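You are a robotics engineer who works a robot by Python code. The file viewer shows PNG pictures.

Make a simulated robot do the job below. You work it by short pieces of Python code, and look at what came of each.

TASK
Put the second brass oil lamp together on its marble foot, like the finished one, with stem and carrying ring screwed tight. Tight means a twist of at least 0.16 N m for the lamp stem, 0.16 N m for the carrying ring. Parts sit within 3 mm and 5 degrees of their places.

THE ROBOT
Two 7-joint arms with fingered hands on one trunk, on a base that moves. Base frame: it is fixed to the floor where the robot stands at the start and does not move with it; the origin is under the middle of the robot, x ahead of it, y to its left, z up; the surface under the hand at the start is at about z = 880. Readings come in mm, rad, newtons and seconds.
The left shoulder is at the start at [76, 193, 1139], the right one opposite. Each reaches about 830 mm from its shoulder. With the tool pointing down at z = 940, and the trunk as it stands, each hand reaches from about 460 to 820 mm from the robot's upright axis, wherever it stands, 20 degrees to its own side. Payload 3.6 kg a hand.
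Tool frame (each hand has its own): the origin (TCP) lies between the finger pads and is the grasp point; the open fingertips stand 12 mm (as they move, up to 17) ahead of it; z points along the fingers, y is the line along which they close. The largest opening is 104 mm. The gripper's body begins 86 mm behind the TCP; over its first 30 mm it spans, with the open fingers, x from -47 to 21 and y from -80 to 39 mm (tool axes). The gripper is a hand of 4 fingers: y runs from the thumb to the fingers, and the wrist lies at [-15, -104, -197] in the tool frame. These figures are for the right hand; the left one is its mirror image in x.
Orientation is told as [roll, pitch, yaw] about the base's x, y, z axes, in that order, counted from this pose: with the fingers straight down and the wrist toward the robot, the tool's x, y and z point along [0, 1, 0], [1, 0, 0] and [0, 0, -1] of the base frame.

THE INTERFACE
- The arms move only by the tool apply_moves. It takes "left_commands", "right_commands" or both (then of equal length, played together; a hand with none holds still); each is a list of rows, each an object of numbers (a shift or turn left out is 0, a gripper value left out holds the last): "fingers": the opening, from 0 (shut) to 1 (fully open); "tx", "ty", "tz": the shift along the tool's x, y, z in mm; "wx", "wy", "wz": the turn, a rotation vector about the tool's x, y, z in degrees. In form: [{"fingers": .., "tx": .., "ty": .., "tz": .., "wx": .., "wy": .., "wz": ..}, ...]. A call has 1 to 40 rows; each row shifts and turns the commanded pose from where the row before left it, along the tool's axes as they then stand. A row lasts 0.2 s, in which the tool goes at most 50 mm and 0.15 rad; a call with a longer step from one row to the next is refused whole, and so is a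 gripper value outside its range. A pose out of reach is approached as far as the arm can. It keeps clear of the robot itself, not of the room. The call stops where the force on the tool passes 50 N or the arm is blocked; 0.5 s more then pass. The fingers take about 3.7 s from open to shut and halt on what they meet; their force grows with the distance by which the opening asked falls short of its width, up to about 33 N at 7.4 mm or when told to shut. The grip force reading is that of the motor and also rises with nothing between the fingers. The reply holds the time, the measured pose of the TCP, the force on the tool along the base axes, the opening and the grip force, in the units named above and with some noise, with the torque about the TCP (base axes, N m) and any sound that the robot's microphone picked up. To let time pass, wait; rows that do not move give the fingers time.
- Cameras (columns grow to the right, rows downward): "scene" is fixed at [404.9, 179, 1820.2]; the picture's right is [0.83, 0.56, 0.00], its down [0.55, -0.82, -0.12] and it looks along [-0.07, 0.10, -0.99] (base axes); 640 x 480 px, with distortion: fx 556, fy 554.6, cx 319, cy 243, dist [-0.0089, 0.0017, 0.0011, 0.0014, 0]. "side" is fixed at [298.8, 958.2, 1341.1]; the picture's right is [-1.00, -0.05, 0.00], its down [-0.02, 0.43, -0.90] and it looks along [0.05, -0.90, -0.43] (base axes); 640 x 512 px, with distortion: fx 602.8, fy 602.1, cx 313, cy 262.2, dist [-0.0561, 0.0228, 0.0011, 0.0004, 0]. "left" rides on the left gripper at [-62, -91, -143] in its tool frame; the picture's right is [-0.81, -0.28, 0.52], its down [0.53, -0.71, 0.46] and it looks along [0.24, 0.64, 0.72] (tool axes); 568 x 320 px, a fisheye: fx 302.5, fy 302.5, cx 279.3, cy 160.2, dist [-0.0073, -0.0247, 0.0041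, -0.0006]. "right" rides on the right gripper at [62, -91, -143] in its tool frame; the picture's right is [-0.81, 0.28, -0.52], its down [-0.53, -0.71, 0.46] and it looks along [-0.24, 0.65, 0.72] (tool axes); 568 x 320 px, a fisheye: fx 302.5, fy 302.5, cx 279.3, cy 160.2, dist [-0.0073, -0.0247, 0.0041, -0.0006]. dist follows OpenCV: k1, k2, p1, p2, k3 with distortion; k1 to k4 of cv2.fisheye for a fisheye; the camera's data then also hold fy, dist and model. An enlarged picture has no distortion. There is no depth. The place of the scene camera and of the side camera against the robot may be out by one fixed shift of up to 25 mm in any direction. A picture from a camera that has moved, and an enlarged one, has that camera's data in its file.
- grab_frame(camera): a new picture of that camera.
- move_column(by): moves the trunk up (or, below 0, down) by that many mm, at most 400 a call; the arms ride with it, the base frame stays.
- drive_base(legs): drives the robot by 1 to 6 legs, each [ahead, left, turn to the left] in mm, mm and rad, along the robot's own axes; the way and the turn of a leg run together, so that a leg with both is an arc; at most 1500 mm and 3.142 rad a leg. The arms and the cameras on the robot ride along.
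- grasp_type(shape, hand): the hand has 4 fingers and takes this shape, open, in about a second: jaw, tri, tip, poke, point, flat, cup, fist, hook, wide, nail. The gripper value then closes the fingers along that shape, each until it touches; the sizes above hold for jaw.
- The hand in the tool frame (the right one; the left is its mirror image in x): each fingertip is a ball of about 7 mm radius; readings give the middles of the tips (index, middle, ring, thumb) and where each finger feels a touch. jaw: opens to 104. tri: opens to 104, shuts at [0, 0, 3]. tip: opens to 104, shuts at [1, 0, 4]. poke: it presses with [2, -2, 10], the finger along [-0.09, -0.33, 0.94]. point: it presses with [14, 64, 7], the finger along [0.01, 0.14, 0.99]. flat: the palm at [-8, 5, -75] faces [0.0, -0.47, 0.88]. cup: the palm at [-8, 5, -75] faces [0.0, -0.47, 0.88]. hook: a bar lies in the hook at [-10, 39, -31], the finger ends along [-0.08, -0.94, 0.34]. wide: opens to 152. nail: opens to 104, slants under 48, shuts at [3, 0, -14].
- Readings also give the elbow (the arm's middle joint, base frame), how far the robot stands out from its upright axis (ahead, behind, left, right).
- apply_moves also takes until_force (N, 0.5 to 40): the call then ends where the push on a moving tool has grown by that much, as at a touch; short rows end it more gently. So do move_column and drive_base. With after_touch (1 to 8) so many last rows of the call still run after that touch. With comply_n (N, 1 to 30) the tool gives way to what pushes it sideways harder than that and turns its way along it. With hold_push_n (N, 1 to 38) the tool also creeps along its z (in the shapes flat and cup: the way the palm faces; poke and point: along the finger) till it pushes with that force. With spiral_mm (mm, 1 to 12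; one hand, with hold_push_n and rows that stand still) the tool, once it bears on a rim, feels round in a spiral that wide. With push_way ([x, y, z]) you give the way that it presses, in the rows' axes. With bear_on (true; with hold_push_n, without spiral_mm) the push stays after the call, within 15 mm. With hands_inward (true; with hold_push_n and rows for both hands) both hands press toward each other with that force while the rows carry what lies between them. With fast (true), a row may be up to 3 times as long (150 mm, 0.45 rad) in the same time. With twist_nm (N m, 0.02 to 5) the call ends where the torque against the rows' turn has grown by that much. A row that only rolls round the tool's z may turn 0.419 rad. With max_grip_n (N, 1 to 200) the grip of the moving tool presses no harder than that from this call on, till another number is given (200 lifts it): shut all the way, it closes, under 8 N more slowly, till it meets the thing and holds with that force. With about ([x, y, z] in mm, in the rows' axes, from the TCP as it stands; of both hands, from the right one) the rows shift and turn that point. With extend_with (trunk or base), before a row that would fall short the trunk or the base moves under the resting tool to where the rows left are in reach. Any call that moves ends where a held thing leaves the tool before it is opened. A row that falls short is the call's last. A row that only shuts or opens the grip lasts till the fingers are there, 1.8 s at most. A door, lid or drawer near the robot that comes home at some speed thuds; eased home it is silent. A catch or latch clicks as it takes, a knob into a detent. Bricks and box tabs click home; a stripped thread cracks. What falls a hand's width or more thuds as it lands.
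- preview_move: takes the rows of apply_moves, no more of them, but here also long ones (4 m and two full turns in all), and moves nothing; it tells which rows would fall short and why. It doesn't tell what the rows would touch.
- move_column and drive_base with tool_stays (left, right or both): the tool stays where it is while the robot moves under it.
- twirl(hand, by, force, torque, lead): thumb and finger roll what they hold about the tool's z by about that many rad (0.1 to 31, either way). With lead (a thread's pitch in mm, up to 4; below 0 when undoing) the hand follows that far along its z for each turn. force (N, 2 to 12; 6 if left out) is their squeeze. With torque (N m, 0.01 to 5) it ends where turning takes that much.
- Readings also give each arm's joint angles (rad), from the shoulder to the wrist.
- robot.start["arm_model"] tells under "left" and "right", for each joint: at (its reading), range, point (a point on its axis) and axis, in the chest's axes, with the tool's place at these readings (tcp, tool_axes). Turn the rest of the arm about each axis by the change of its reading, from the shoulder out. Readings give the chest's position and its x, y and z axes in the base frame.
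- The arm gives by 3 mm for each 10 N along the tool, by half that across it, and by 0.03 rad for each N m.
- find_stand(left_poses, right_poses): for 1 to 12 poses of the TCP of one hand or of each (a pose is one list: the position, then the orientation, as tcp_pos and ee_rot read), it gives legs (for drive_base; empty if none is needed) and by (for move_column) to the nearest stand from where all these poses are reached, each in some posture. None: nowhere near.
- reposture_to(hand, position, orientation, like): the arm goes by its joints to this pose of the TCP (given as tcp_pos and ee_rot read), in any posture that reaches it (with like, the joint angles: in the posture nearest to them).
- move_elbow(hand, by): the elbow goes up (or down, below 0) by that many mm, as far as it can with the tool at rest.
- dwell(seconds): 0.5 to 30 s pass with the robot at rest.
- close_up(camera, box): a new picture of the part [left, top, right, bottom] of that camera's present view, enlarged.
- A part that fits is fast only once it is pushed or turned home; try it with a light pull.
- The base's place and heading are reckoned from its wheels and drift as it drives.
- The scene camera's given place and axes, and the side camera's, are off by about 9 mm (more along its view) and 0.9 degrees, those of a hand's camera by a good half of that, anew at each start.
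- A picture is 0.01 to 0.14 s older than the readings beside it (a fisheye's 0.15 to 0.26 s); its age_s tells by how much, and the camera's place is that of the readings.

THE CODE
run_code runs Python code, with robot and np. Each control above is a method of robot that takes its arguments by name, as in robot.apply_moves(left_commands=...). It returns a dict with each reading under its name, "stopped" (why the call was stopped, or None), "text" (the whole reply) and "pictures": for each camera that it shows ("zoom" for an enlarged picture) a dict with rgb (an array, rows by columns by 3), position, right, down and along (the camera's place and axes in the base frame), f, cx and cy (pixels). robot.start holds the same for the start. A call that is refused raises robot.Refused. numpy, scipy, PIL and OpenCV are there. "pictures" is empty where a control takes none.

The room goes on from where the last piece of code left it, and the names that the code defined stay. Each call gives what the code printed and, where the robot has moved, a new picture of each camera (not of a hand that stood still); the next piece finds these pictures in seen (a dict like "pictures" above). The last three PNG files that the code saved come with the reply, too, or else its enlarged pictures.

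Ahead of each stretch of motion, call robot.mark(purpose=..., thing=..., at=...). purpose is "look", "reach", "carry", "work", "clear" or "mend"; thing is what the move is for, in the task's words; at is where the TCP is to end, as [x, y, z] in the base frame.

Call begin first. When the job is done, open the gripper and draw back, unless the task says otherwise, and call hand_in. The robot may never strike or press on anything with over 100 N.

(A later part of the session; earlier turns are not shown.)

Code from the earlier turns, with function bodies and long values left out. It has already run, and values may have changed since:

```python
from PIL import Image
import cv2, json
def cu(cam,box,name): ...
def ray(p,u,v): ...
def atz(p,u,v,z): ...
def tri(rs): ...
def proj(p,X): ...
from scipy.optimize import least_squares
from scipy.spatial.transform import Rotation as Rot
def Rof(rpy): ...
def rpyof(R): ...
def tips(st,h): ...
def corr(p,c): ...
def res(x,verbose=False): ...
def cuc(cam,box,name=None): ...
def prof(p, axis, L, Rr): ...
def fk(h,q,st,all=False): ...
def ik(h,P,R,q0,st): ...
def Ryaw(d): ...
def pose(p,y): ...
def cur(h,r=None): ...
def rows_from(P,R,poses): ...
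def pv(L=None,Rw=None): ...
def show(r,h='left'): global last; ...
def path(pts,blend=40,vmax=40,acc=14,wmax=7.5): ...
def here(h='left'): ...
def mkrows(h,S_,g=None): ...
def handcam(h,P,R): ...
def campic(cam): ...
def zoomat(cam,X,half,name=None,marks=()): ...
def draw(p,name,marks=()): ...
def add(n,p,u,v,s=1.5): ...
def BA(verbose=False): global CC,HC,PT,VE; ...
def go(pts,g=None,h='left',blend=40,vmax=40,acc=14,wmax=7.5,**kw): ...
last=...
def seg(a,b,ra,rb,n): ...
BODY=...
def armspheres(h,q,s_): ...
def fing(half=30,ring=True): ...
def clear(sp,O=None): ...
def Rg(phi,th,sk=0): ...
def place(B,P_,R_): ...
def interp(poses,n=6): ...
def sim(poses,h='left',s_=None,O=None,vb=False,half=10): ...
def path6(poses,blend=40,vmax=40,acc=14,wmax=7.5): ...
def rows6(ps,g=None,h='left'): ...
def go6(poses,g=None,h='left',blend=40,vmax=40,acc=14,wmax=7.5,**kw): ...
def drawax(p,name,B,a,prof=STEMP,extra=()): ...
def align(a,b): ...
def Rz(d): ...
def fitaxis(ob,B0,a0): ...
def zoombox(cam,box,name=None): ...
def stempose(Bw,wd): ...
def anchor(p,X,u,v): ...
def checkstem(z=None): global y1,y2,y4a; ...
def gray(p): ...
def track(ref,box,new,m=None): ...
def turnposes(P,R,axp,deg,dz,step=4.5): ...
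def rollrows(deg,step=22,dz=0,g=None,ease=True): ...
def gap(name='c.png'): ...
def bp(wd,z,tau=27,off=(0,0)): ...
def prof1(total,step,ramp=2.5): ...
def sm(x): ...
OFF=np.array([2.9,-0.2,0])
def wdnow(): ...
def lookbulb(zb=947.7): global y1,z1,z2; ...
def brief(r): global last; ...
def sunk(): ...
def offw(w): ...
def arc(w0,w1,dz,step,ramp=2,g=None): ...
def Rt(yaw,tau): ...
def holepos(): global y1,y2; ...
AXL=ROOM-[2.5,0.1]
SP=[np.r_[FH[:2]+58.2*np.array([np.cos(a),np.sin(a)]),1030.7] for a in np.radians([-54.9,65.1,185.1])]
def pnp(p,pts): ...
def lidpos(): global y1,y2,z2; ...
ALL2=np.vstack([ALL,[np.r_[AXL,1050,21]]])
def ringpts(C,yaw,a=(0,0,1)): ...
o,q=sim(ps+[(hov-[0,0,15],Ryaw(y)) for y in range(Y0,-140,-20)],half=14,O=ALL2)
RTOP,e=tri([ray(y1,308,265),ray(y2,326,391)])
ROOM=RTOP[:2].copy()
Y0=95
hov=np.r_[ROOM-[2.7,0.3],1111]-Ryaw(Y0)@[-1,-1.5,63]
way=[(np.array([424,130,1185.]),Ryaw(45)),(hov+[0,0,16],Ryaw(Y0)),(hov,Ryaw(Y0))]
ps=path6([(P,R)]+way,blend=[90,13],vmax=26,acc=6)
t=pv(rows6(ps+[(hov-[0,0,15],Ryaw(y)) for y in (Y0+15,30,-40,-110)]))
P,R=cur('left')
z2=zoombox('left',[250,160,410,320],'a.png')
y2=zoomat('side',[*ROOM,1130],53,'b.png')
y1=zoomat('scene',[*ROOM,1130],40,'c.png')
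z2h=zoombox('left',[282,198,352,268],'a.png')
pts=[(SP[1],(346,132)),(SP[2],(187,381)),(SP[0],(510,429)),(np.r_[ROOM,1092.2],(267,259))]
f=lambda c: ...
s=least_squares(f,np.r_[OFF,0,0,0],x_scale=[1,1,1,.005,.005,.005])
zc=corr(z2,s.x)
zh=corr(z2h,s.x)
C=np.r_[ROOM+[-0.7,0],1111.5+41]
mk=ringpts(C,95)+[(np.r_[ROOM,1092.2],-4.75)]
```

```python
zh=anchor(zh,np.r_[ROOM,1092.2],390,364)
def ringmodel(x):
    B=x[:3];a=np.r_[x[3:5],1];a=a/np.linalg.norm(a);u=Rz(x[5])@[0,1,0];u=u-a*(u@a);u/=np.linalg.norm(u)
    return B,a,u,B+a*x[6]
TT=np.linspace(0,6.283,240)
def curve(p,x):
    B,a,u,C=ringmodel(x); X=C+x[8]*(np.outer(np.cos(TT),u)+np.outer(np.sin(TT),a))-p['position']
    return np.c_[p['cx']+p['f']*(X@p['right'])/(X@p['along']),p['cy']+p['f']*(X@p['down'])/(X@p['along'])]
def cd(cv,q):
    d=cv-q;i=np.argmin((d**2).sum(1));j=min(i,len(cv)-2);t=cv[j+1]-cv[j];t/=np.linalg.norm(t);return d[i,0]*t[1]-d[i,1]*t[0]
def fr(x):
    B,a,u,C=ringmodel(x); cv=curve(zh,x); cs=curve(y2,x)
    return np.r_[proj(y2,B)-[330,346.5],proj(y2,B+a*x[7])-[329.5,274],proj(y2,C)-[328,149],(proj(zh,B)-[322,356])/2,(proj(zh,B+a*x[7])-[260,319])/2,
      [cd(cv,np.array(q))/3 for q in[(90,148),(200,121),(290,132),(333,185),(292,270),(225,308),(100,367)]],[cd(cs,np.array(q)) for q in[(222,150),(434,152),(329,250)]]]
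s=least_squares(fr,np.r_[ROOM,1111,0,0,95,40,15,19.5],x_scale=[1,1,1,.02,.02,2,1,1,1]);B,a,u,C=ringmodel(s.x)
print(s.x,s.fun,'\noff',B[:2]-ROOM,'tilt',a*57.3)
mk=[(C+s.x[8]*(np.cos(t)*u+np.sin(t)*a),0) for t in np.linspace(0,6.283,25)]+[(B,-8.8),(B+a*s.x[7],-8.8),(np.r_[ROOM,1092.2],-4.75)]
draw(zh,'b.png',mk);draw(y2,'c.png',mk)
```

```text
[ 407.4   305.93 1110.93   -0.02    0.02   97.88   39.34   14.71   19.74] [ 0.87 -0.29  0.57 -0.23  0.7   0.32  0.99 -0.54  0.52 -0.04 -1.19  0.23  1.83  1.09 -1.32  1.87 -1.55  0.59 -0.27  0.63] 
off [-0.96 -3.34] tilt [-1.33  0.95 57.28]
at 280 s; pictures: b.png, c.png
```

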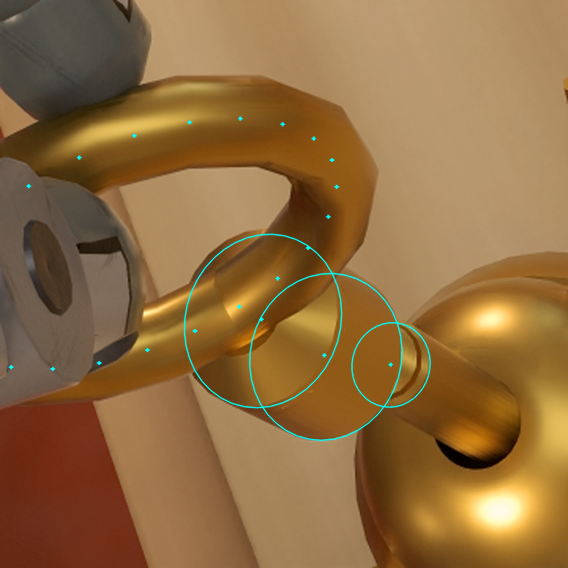

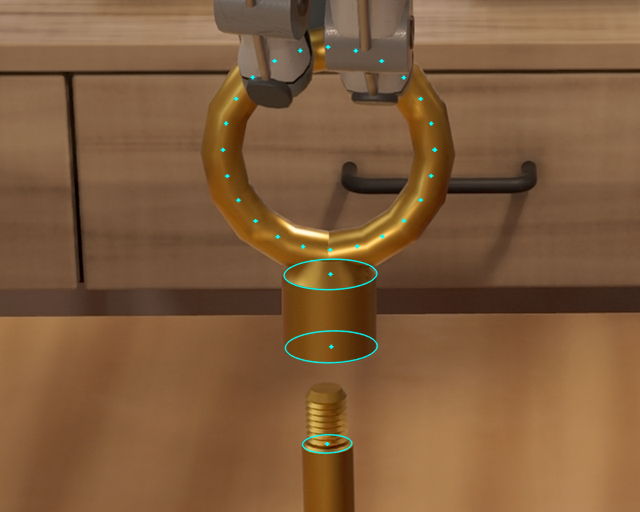

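```python
P,R=cur('left'); Br=B-[2.8,-0.7,1.0]   # hub bottom in reading frame
Bt=R.T@(Br-P); at=R.T@a; print(Bt,at)
R2=align(a,[0,0,1])@R; P2=Br+[0.85,3.3,-5.5]-R2@Bt
rS,rL,B0=y2,z2,B.copy()
go6([(P2,R2)],vmax=3,acc=2)
def ringpos():
    global y2,z2
    y2=zoomat('side',[*ROOM,1130],53);z2=zoombox('left',[250,160,410,320]); zz=zoombox('left',[282,198,352,268],'a.png')
    d2,c2=track(rS,(278,235,382,345),y2); d3,c3=track(rL,(275,240,380,370),z2)
    X=np.r_[ROOM,1062]
    f=lambda x:np.r_[proj(rS,B0+x)-proj(rS,B0)-d2]
    print(d2,c2,d3,c3)
    draw(y2,'b.png',[(np.r_[ROOM,z],-8.8) for z in(1105.4,1120)]+[(np.r_[ROOM,1145],0)])
    return zz
zz=ringpos()
```

```text
[-0.54 -2.78 62.66] [ 0.03  0.02 -1.  ]
t 281.4 stopped: None
 pos [405.5, 312.3, 1166.5] rpy [ 1.2  -0.8  95.11] F [-0.9, -0.1, -1.2] M [0.03, 0.0, -0.01] w 3.3 gf 6.7
 tips [[-8.7, 6.1, 3.7], [8.7, 6.1, 4.9], [25.1, -5.1, -66.2], [-1.1, -11.8, 3.4]]
  > left_touch: [[-9.0, 1.3, 4.3], [7.3, 1.2, 5.7], -, [-1.4, -6.3, 3.8]]
  > left joints allow a turn about the tool's z of: [3.491, -0.524]
[-10.21  34.95] 0.9646142721176147 [-6.45  5.43] 0.9767555594444275
at 281 s; pictures: scene, left, side, a.png, b.png
```

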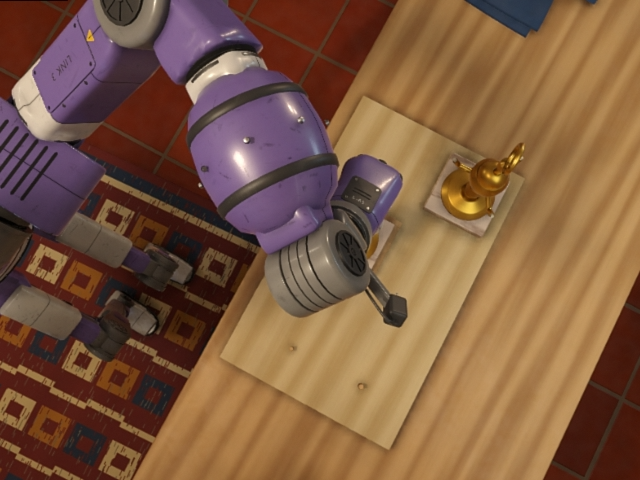

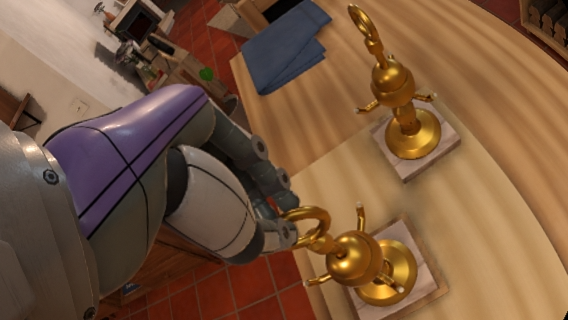

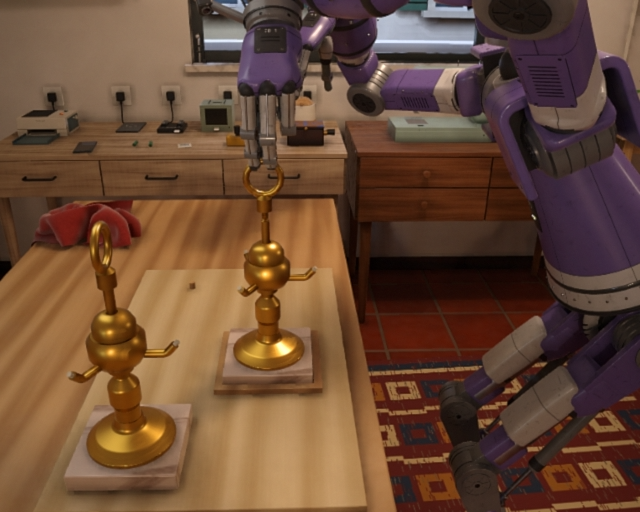

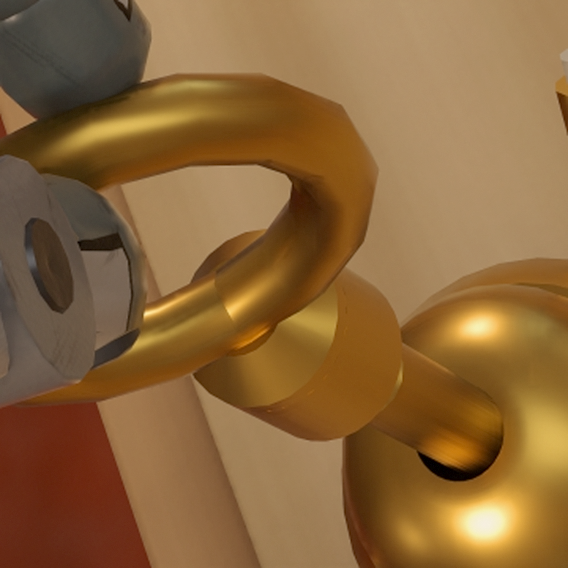

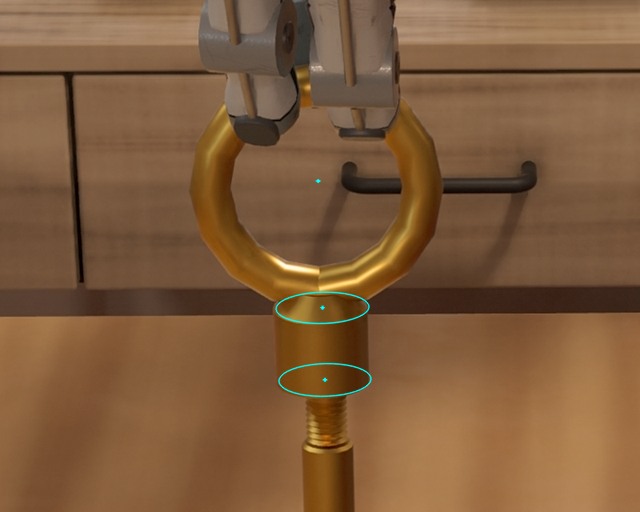

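```python
A_=align(a,[0,0,1]); X=np.r_[ROOM,1060]
f=lambda x:np.r_[proj(rS,B0+x+[0,0,10])-proj(rS,B0+a*10)-[-10.21,34.95],proj(zc,B0+A_.T@(X-B0-x))-proj(zc,X)-[-6.45,5.43]]
s=least_squares(f,np.zeros(3)); Bn=B0+s.x; off=Bn[:2]-ROOM; print(Bn,off,s.fun)
P,R=cur('left')
if np.abs(off).max()<1.5:
    c=-0.8*off
    ps=[(P+[c[0],c[1],-0.8*(i+1)],R) for i in range(16)]
    show(robot.apply_moves(left_commands=rows6(ps),until_force=2))
zz=ringpos()
```

```text
[ 409.08  308.04 1104.52] [ 0.72 -1.23] [-0.02  0.01  0.03 -0.02]
t 282.8 stopped: stopped in row 5 (left hand): the force on the tool changed by as much as was asked; the commanded pose now lies on the row's line, as far along as the tool got
 pos [404.2, 312.5, 1165.1] rpy [ 1.2  -0.8  95.11] F [0.9, -1.1, 0.9] M [-0.02, -0.02, -0.01] w 3.4 gf 7.1
 tips [[-8.7, 6.1, 3.7], [8.7, 6.1, 4.9], [25.1, -5.1, -66.2], [-1.1, -11.8, 3.4]]
  > left_touch: [[-8.6, 1.9, 5.1], [8.6, 1.2, 5.2], -, [-0.9, -6.7, 2.7]]
  > left joints allow a turn about the tool's z of: [3.491, -0.524]
  > stopped in row 5 (left hand): the force on the tool changed by as much as was asked; the commanded pose now lies on the row's line, as far along as the tool got
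[-6.85 37.81] 0.9554483890533447 [-4.38  5.48] 0.9707567691802979
at 283 s; pictures: scene, side, a.png, b.png
```

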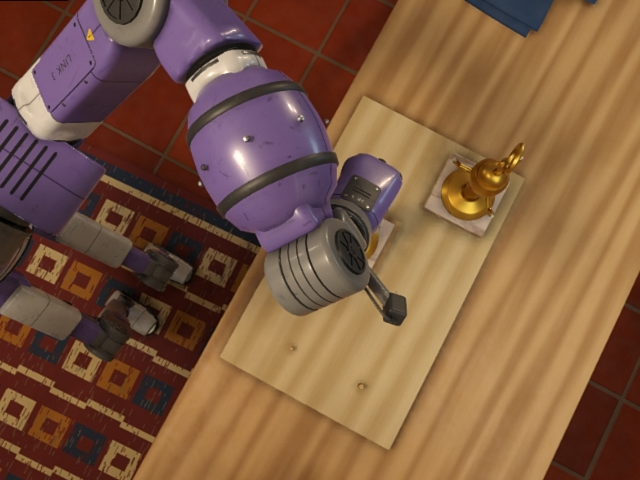

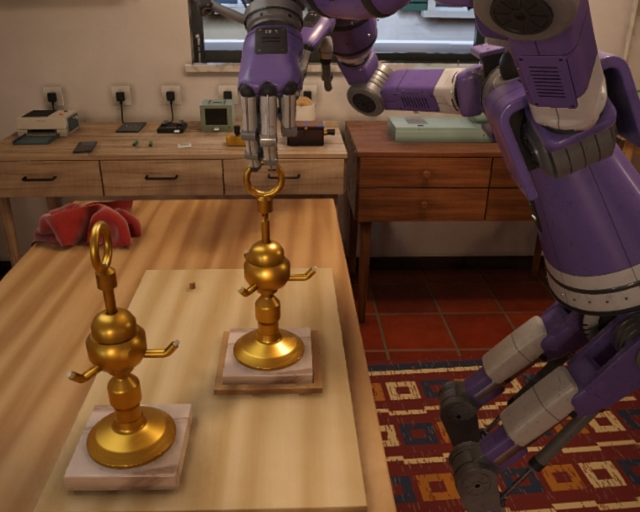

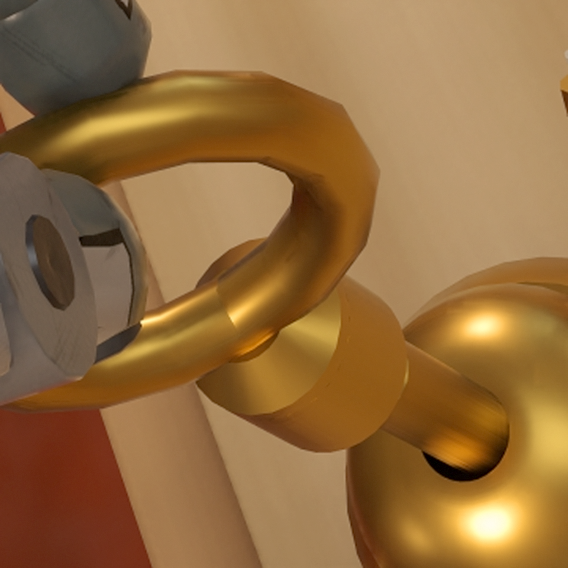

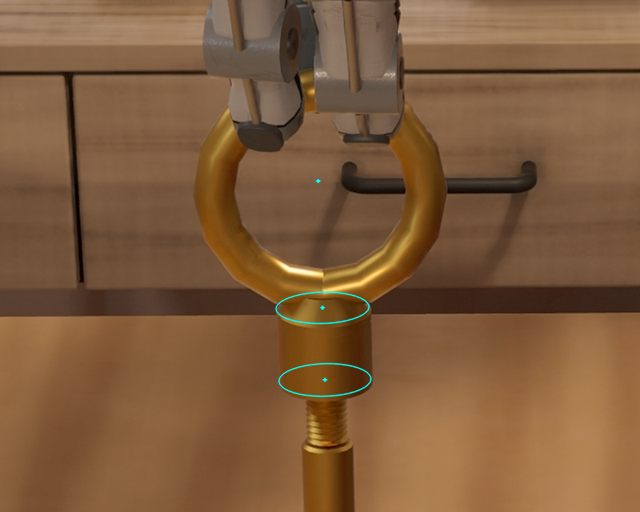

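```python
zq=zoombox('left',[302,224,350,272]); im=zq['rgb'].astype(np.float32)
g=cv2.GaussianBlur(im,(0,0),1.5); gx=cv2.Sobel(g,cv2.CV_32F,1,0);gy=cv2.Sobel(g,cv2.CV_32F,0,1);m=np.sqrt((gx**2+gy**2).sum(2))
m=np.clip(255*(m/90)**0.8,0,255).astype(np.uint8)
out=np.hstack([(255*(im/255)**0.8).astype(np.uint8),np.dstack([m]*3)]).copy()
for k in range(0,568,50):
    for j in range(0,568,50):
        cv2.circle(out,(k,j),1,(0,255,255),-1);cv2.circle(out,(568+k,j),1,(0,255,255),-1)
Image.fromarray(out).save('a.png')
```

```text
at 283 s; pictures: a.png
```

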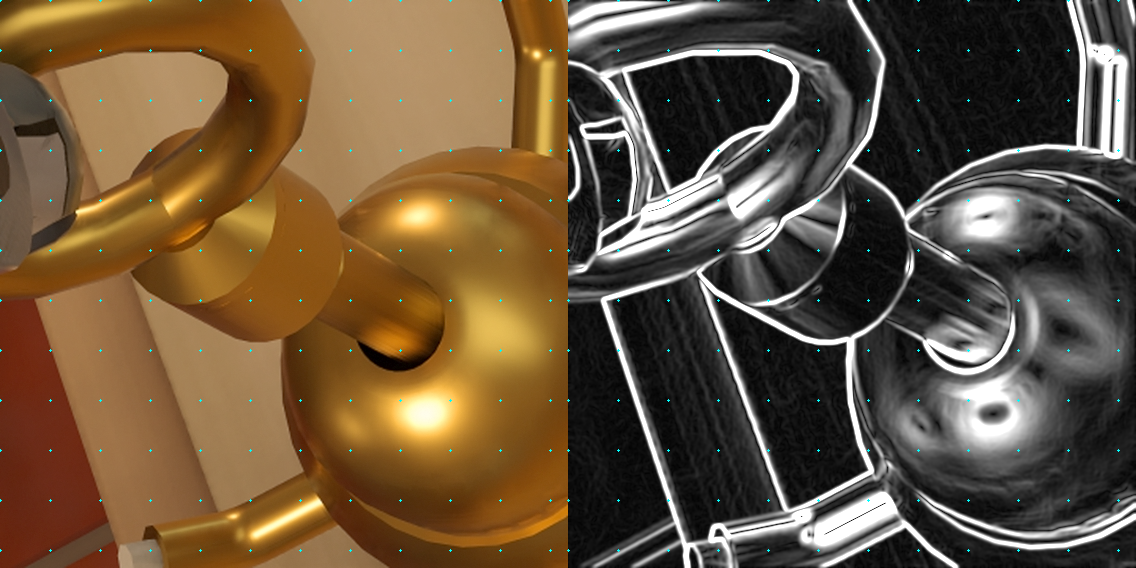

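```python
P,R=cur('left')
ps=[(P+[0,0.3,2.0],R),(P+[-0.3,2.2,3.0],R),(P+[-0.6,4.0,3.0],R)]
show(robot.apply_moves(left_commands=rows6(ps)))
def hubview():
    global zq,y2
    zq=zoombox('left',[302,224,350,272]); im=zq['rgb']
    M=np.array([[0.845,0.535,-100],[-0.535,0.845,60]])*2
    r_=cv2.warpAffine(im,M,(1000,520),flags=cv2.INTER_CUBIC); r_=(255*(r_/255.)**0.8).astype(np.uint8)
    g=cv2.GaussianBlur(r_.astype(np.float32),(0,0),2.5); gy=np.sqrt((cv2.Sobel(g,cv2.CV_32F,0,1)**2).sum(2))
    from scipy.signal import find_peaks
    for nm,(x0,x1) in{'hub':(470,510),'rod':(700,740)}.items():
        pr=gy[:,x0:x1].mean(1);pk,_=find_peaks(pr,height=14,distance=12);print(nm,[(int(k),int(pr[k])) for k in pk])
    Image.fromarray(r_).save('a.png')
    y2=zoomat('side',[*ROOM,1130],53);draw(y2,'b.png',[(np.r_[ROOM,z],-8.8) for z in(1105.4,)]+[(np.r_[ROOM,1145],0)])
hubview()
```

```text
t 283.7 stopped: None
 pos [404.1, 316.0, 1169.0] rpy [ 1.2  -0.8  95.11] F [0.0, 0.7, -0.6] M [-0.03, 0.0, -0.02] w 4.1 gf 7.2
 tips [[-8.7, 6.1, 3.7], [8.7, 6.1, 4.9], [25.1, -5.1, -66.2], [-0.1, -12.0, 2.4]]
  > left_touch: [[-8.1, 1.0, 5.0], [8.0, 1.2, 5.5], -, [0.3, -7.1, 2.4]]
  > left joints allow a turn about the tool's z of: [3.491, -0.524]
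hub [(118, 53), (214, 20), (257, 23), (288, 15), (421, 21), (438, 33), (471, 137)]
rod [(173, 53), (241, 33), (254, 17), (310, 15), (324, 17), (344, 17), (441, 16), (461, 21), (485, 16)]
at 284 s; pictures: scene, left, side, a.png, b.png
```

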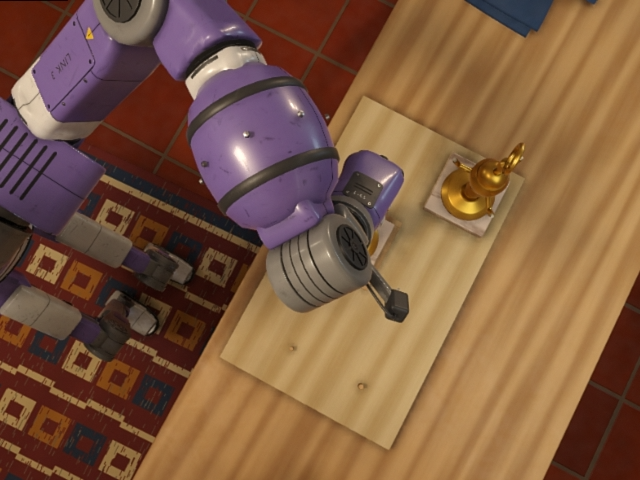

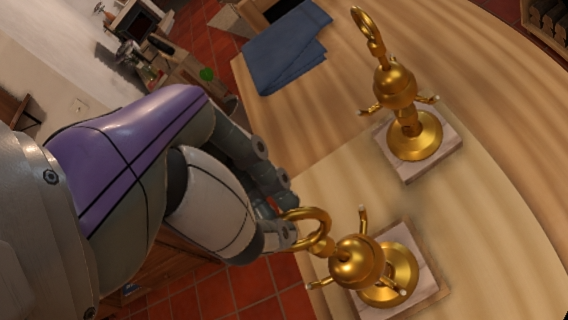

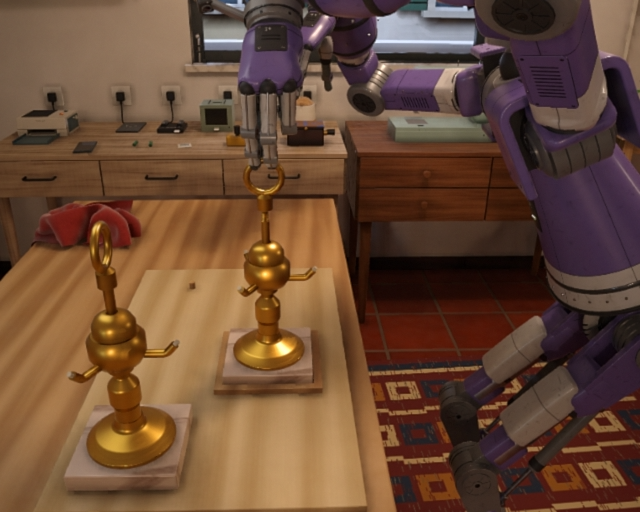

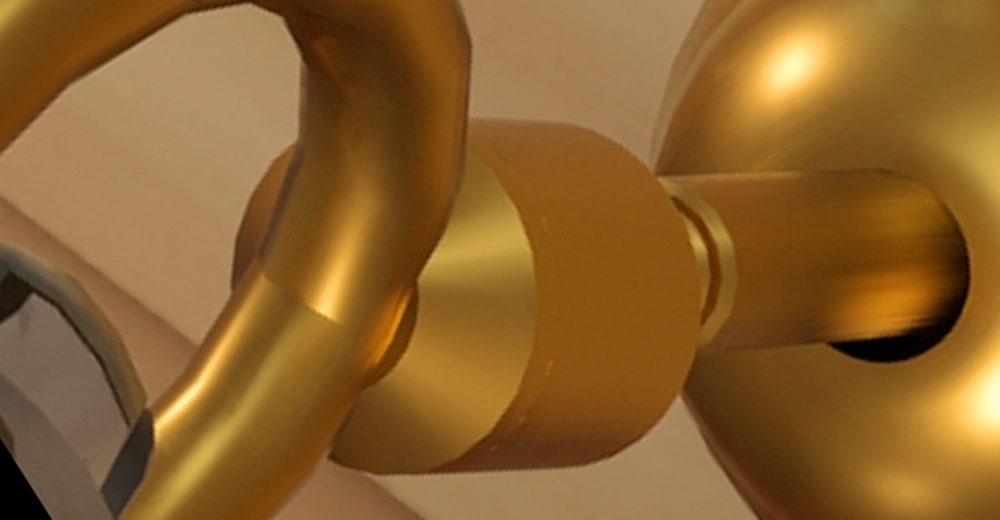

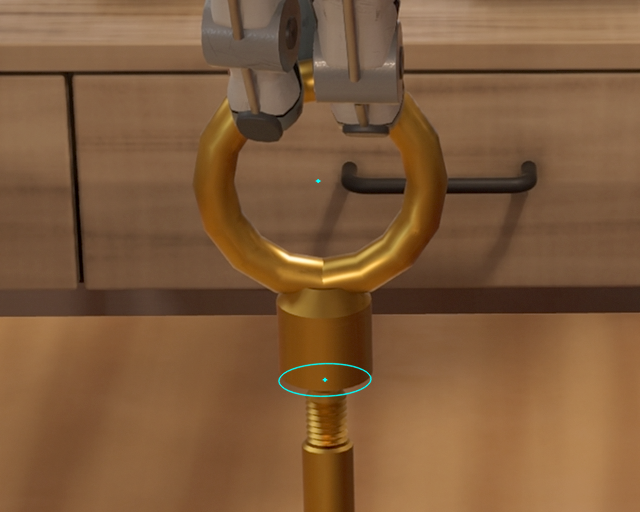

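```python
M=np.array([[0.845,0.535,-100],[-0.535,0.845,60]])*2; Mi=cv2.invertAffineTransform(M)
def az(p,u,v):
    d=ray(p,u,v)[1]; return np.degrees(np.arctan2(d[1],d[0])),np.degrees(np.arcsin(d[2]))
def azr(x,y): return az(zq,*(Mi@[x,y,1]))
for nm,q_ in[('rod up',(690,174)),('rod up',(860,168)),('rod lo',(705,353)),('rod lo',(825,342)),('hub up',(490,118)),('hub up',(560,122)),('hub lo',(420,474)),('hub lo',(490,471)),('hub lo',(570,466))]: print(nm,np.array(azr(*q_)))
P,R=cur('left'); print(zq['position']-(P+R@Bt))
g=cv2.GaussianBlur(y2['rgb'].astype(np.float32),(0,0),1.2); gx=np.sqrt((cv2.Sobel(g,cv2.CV_32F,1,0)**2).sum(2))
from scipy.signal import find_peaks
for v in(185,330,365,415,470):
    pr=gx[v-3:v+4].mean(0);pk,_=find_peaks(pr,height=30,distance=5);print(v,[(int(k),int(pr[k])) for k in pk if 180<k<460])
```

```text
rod up [129.39 -63.62]
rod up [129.34 -65.66]
rod lo [134.44 -63.56]
rod lo [134.43 -65.01]
hub up [127.78 -61.21]
hub up [127.9  -62.07]
hub lo [136.81 -59.85]
hub lo [136.95 -60.72]
hub lo [137.07 -61.7 ]
[ 75.98 -85.08 205.03]
185 [(193, 62), (222, 33), (234, 102), (335, 61), (342, 78), (405, 112), (432, 41), (447, 51)]
330 [(278, 36), (371, 112)]
365 [(280, 37), (372, 116)]
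415 [(305, 45), (310, 158), (316, 167), (344, 83)]
470 [(302, 99), (333, 40), (353, 199)]
at 284 s; pictures: none, as the robot has not moved
```

```python
P,R=cur('left'); Bt=np.array([-0.3,-4.2,62.3]); Br=P+R@Bt
R2=align([-0.004,0.033,1],[0,0,1])@R; P2=Br+[0.2,1.45,-1.2]-R2@Bt
go6([(P2,R2)],vmax=2,acc=2)
hubview()
```

```text
t 284.4 stopped: None
 pos [404.5, 316.2, 1169.4] rpy [ 1.15 -2.86 95.11] F [0.8, 0.0, -0.6] M [-0.01, 0.0, 0.0] w 4.1 gf 7.1
 tips [[-8.7, 6.1, 3.7], [8.7, 6.1, 4.9], [25.1, -5.1, -66.2], [-0.1, -12.0, 2.4]]
  > left_touch: [[-7.9, 1.2, 4.9], [8.0, 1.0, 5.4], -, [0.4, -7.1, 2.9]]
  > left joints allow a turn about the tool's z of: [3.491, -0.349]
hub [(123, 46), (220, 20), (262, 24), (276, 18), (425, 20), (439, 28), (453, 24), (477, 145)]
rod [(209, 55), (227, 55), (265, 30), (287, 36), (369, 44), (394, 84)]
at 284 s; pictures: scene, side, a.png, b.png
```

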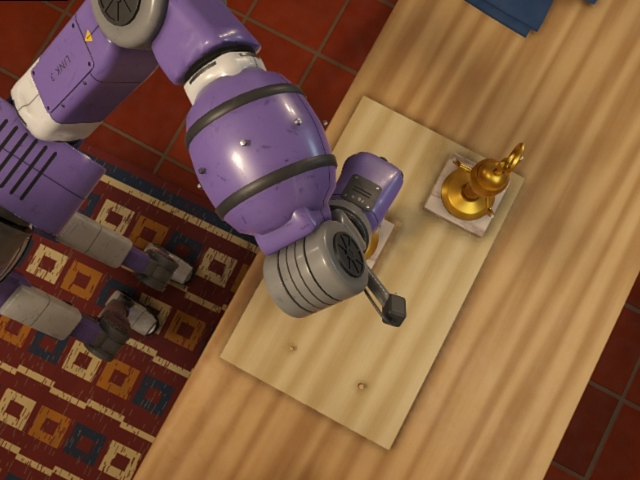

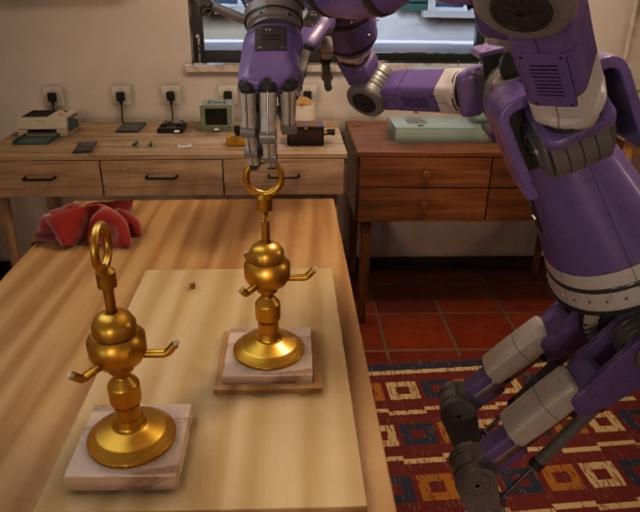

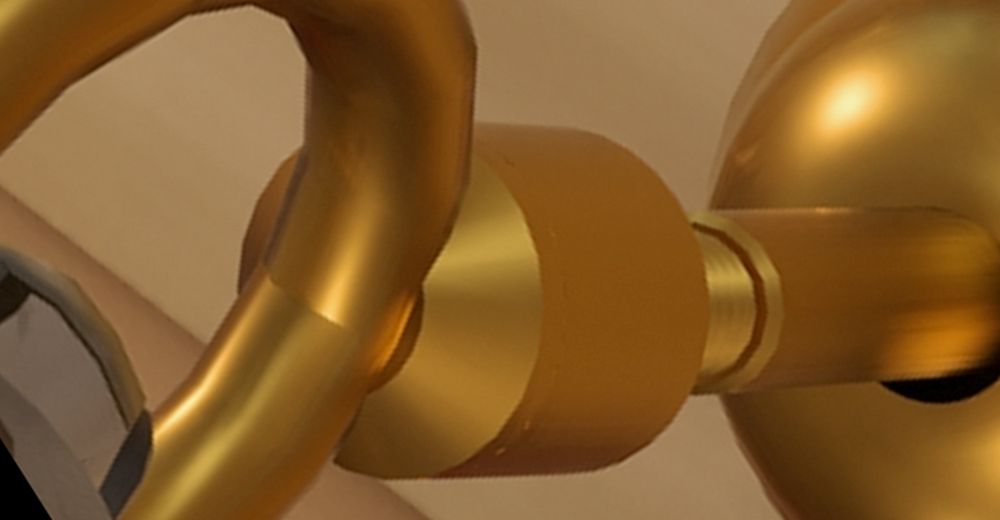

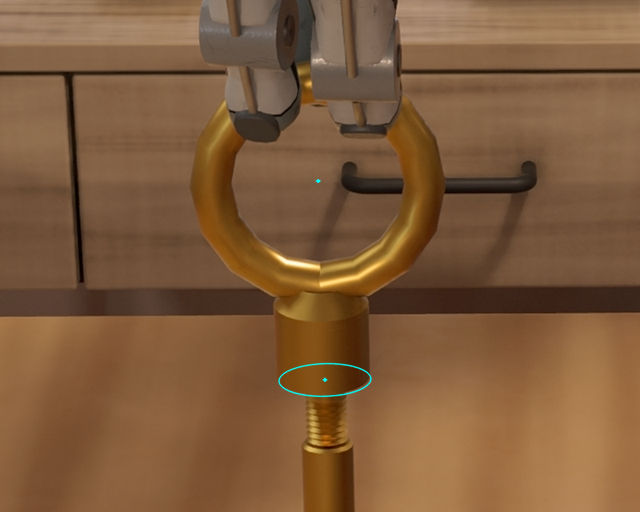

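```python
P,R=cur('left')
ps=[(P+[-0.2,-0.4,-0.8*(i+1)],R) for i in range(16)]
show(robot.apply_moves(left_commands=rows6(ps),until_force=2))
hubview()
```

```text
t 287.3 stopped: stopped in row 12 (left hand): the force on the tool changed by as much as was asked; the commanded pose now lies on the row's line, as far along as the tool got
 pos [405.7, 315.5, 1161.9] rpy [ 1.2  -2.69 95.05] F [0.0, 0.1, 0.2] M [-0.01, 0.01, 0.03] w 3.2 gf 7.0
 tips [[-8.0, 6.4, 3.8], [8.3, 6.6, 3.8], [25.1, -5.1, -66.2], [-1.6, -12.6, 3.3]]
  > left_touch: [[-8.1, 1.6, 4.9], [7.8, 1.5, 5.4], -, [-0.3, -6.9, 2.8]]
  > left joints allow a turn about the tool's z of: [3.665, -0.524]
  > stopped in row 12 (left hand): the force on the tool changed by as much as was asked; the commanded pose now lies on the row's line, as far along as the tool got
hub [(129, 44), (226, 20), (267, 24), (294, 17), (448, 29), (483, 149)]
rod [(209, 52), (393, 18), (513, 23)]
at 287 s; pictures: scene, left, side, a.png, b.png
```

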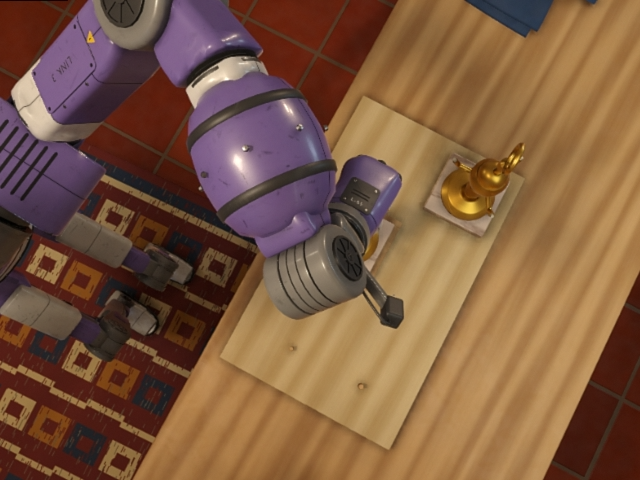

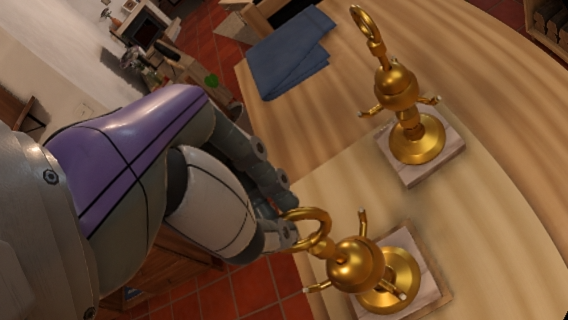

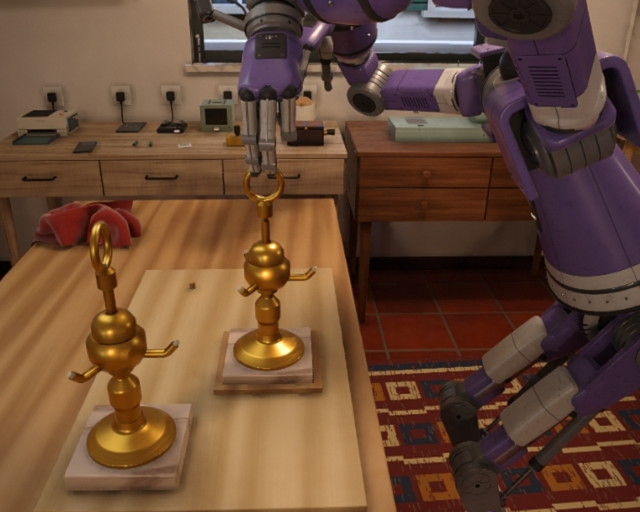

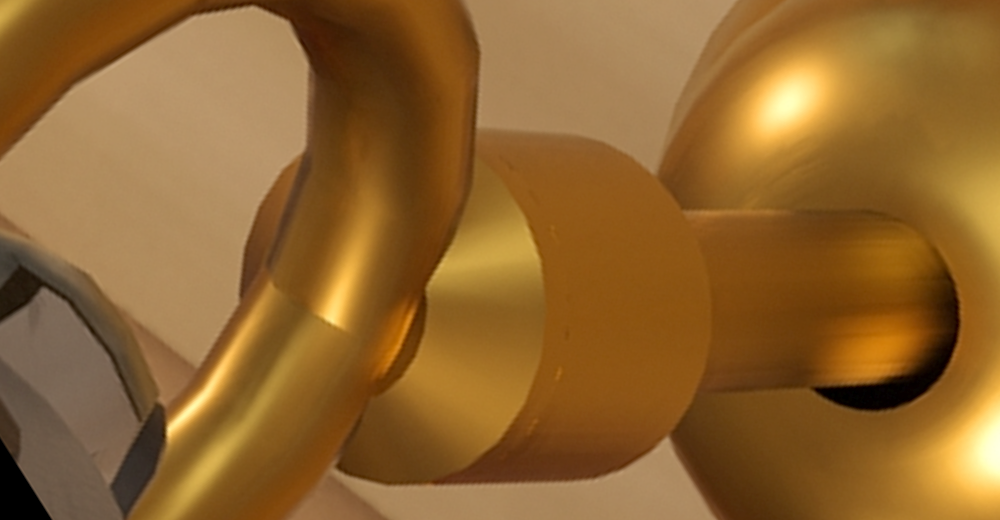

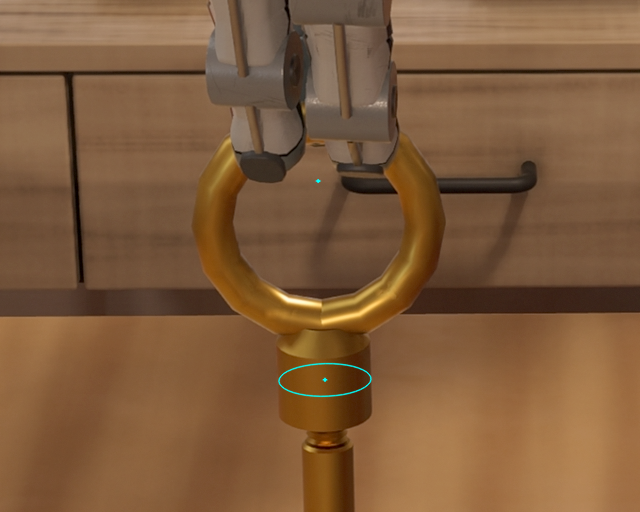

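```python
ringS0=y2
def ringgap(name=None):
    y=zoomat('side',[*ROOM,1130],53); 
    if name: draw(y,name)
    d1,c1=track(ringS0,(272,385,380,431),y); d2,c2=track(ringS0,(295,470,362,505),y)
    g=5.3-d1[1]/4.85; print('  ring gap %.2f'%g,d1,round(c1,2)); return g
P,R=cur('left'); Rgt=np.array([0.7,-2.7,4]); c=P+R@Rgt; print(c)
robot.mark(purpose='work',thing='carrying ring',at=[float(c[0]),float(c[1]),1156])
ps=turnposes(P,R,c,-90,-0.8,step=7)
show(robot.apply_moves(left_commands=rows6(ps)+[{},{}],twist_nm=0.12))
ringgap('b.png'); z2=zoombox('left',[220,140,390,310],'a.png'); gap()
```

```text
[ 405.14  312.93 1157.79]
t 290.4 stopped: None
 pos [407.9, 310.9, 1160.7] rpy [ 1.55 -2.86  5.21] F [1.7, -2.5, 0.0] M [-0.01, -0.01, 0.05] w 2.7 gf 7.0
 tips [[-9.1, 6.8, 5.2], [7.1, 5.7, 3.7], [25.1, -5.1, -66.2], [-1.6, -12.6, 3.3]]
  > left_mean force: [1.02, -3.68, 0.83]
  > left_touch: [[-8.7, 2.7, 5.0], [6.6, -1.7, 5.3], -, [-0.1, -6.7, 4.4]]
  > left joints allow a turn about the tool's z of: [2.269, -2.269]
  ring gap 4.22 [1.95 5.22] 0.99
gap -0.14 [ 0.73 24.52] [0.01 0.14] 0.96 0.84
at 290 s; pictures: scene, left, side, b.png, a.png, c.png
```

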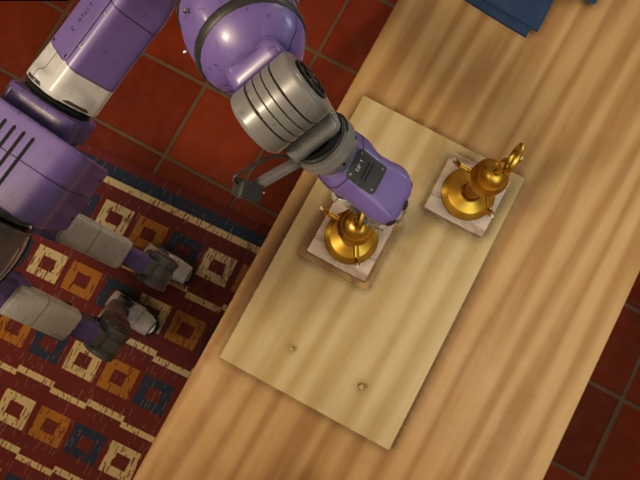

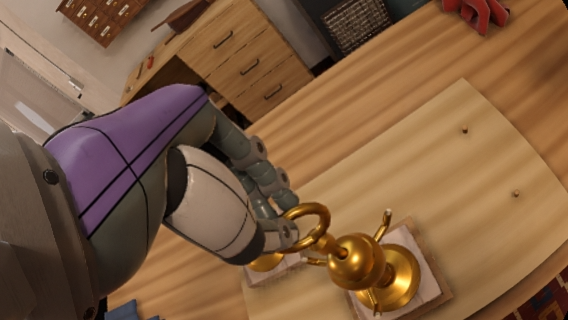

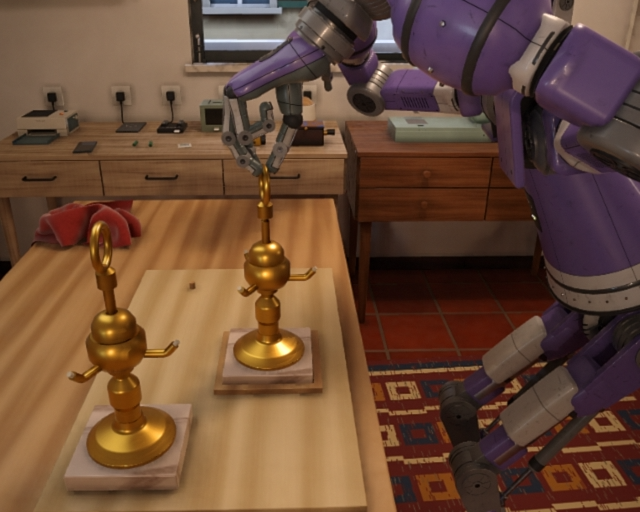

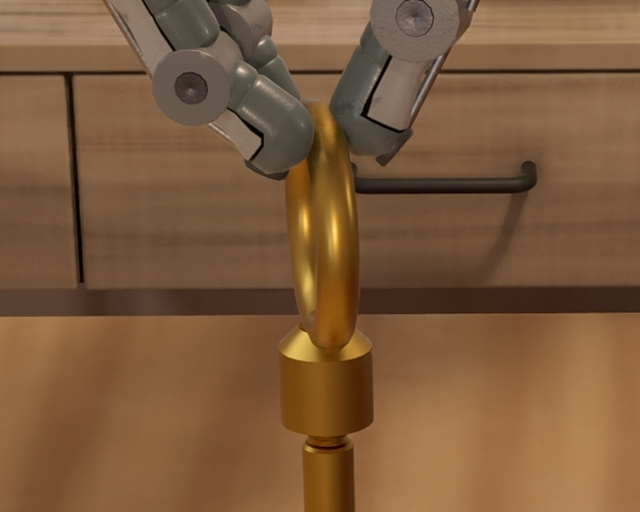

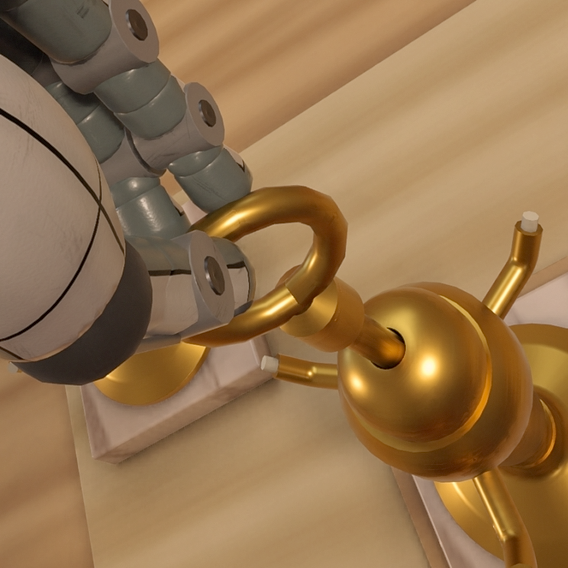

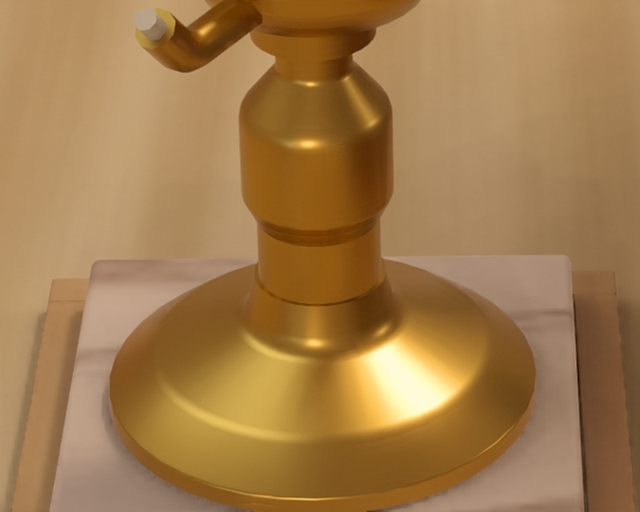

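```python
P,R=cur('left'); c=P+R@Rgt; print(c)
ps=turnposes(P,R,c,-100,-0.3,step=7.5)
ps=[(p+np.array([0.6,-2.6,0])*min(1,(i+1)/2)+np.array([-0.3,-1.2,0])*(i+1)/len(ps),r) for i,(p,r) in enumerate(ps)]
show(robot.apply_moves(left_commands=rows6(ps)+[{},{}],twist_nm=0.12))
ringgap('b.png'); z2=zoombox('left',[220,140,390,310],'a.png'); y1=zoomat('scene',[*ROOM,1130],40,'c.png')
P,R=cur('left'); print(P+R@Rgt)
```

```text
[ 405.34  311.48 1156.59]
t 293.7 stopped: None
 pos [404.6, 307.1, 1159.9] rpy [  1.32  -3.27 -94.54] F [1.1, 0.2, 1.3] M [-0.03, 0.0, 0.05] w 3.2 gf 7.2
 tips [[-8.6, 7.1, 4.3], [8.9, 5.1, 3.7], [25.1, -5.1, -66.2], [0.0, -12.9, 2.8]]
  > left_mean force: [0.36, 0.46, 1.74]
  > left_touch: [[-8.4, 2.4, 5.0], [8.3, -0.8, 4.7], -, [0.9, -7.1, 4.1]]
  > left joints allow a turn about the tool's z of: [0.349, -4.014]
  ring gap 3.93 [2.19 6.63] 0.95
[ 405.58  309.5  1155.77]
at 294 s; pictures: scene, left, side, b.png, a.png, c.png
```

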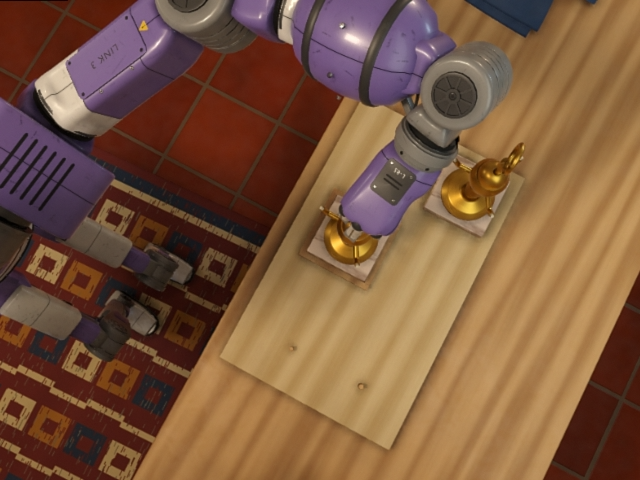

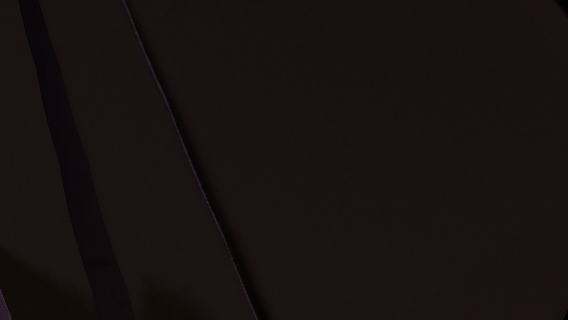

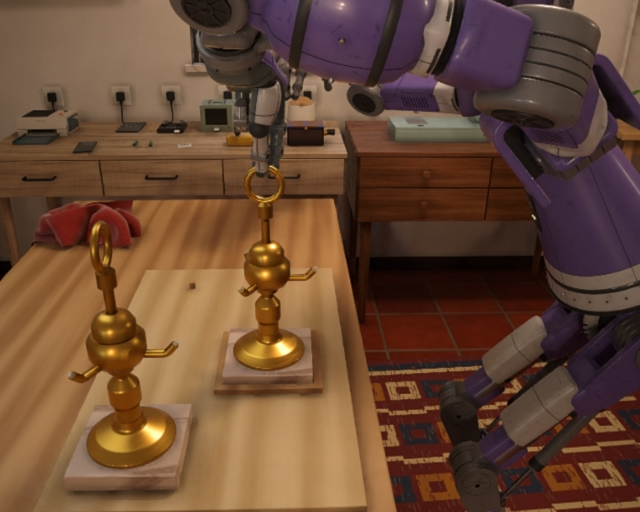

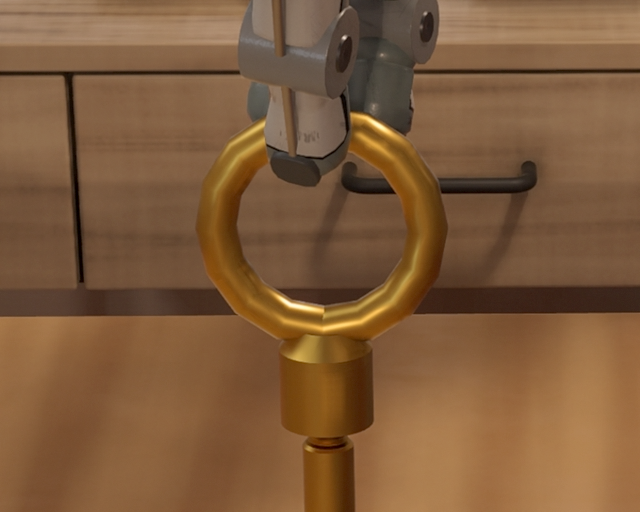

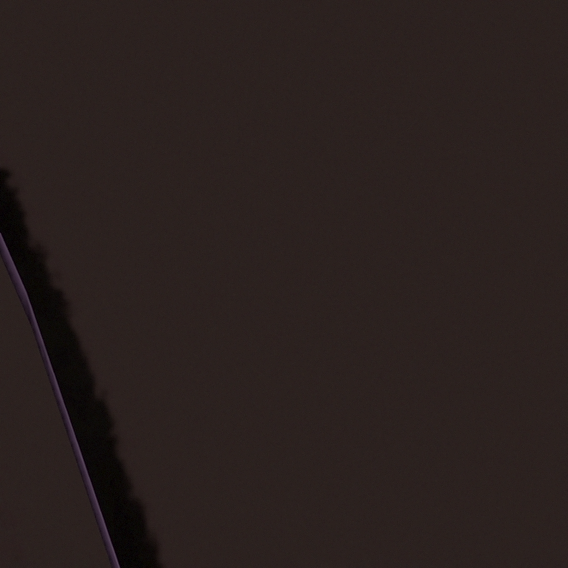

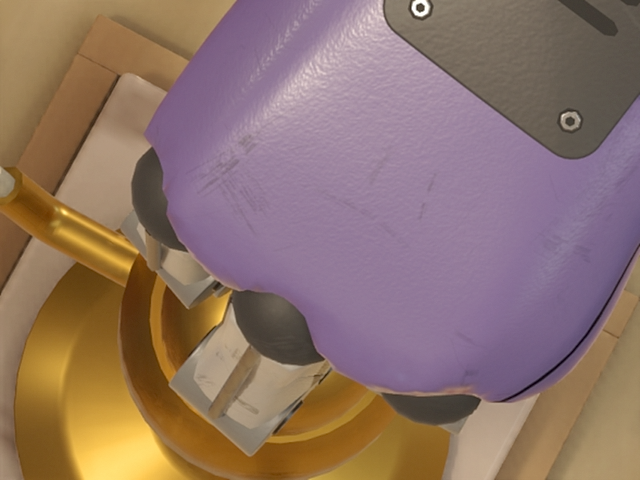

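```python
def camgap(q,s_):
    sp=armspheres('left',q,s_); return clear(sp[14:16],sp[len(BODY)+1:len(BODY)+7])[0]
print(last['left_joint angles'],last['left_elbow'],camgap(last['left_joint angles'],last))
P,R=cur('left'); c=P+R@Rgt
for dz in(0,60,100,140):
    s_=dict(last); s_['chest position']=np.array(last['chest position'])+[-0.16*dz,0,dz]
    s_['chest axes']=(Rot.from_euler('y',-0.07*dz,degrees=True).as_matrix()@np.array(last['chest axes']).T).T
    q=np.array(last['left_joint angles']);out=[];err=0
    for d in range(-10,211,20):
        q,e=ik('left',c+Rz(d)@(P-c),Rz(d)@R,q,s_);out.append(round(camgap(q,s_)));err=max(err,e)
    print(dz,out,round(err,1),q)
```

```text
[-0.237, 2.105, 0.892, 1.117, 2.615, -1.789, -1.511] [147.9, 389.2, 1277.7] -49.08775335024009
0 [-42, -46, -20, 13, 40, 61, 76, 86, 88, 86, 81, 75] 0.0 [-0.08  2.5   0.62  1.49  1.87 -2.01  2.36]
60 [-32, -34, -12, 17, 43, 64, 79, 88, 90, 86, 80, 72] 0.0 [-0.33  2.4   0.76  1.56  1.75 -2.    2.49]
100 [-24, -25, -7, 21, 45, 66, 81, 90, 91, 87, 80, 73] 0.0 [-0.49  2.37  0.8   1.58  1.7  -1.96  2.54]
140 [-15, -17, 0, 25, 48, 69, 84, 92, 92, 88, 81, 74] 0.0 [-0.64  2.36  0.82  1.58  1.66 -1.91  2.58]
at 294 s; pictures: none, as the robot has not moved
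```

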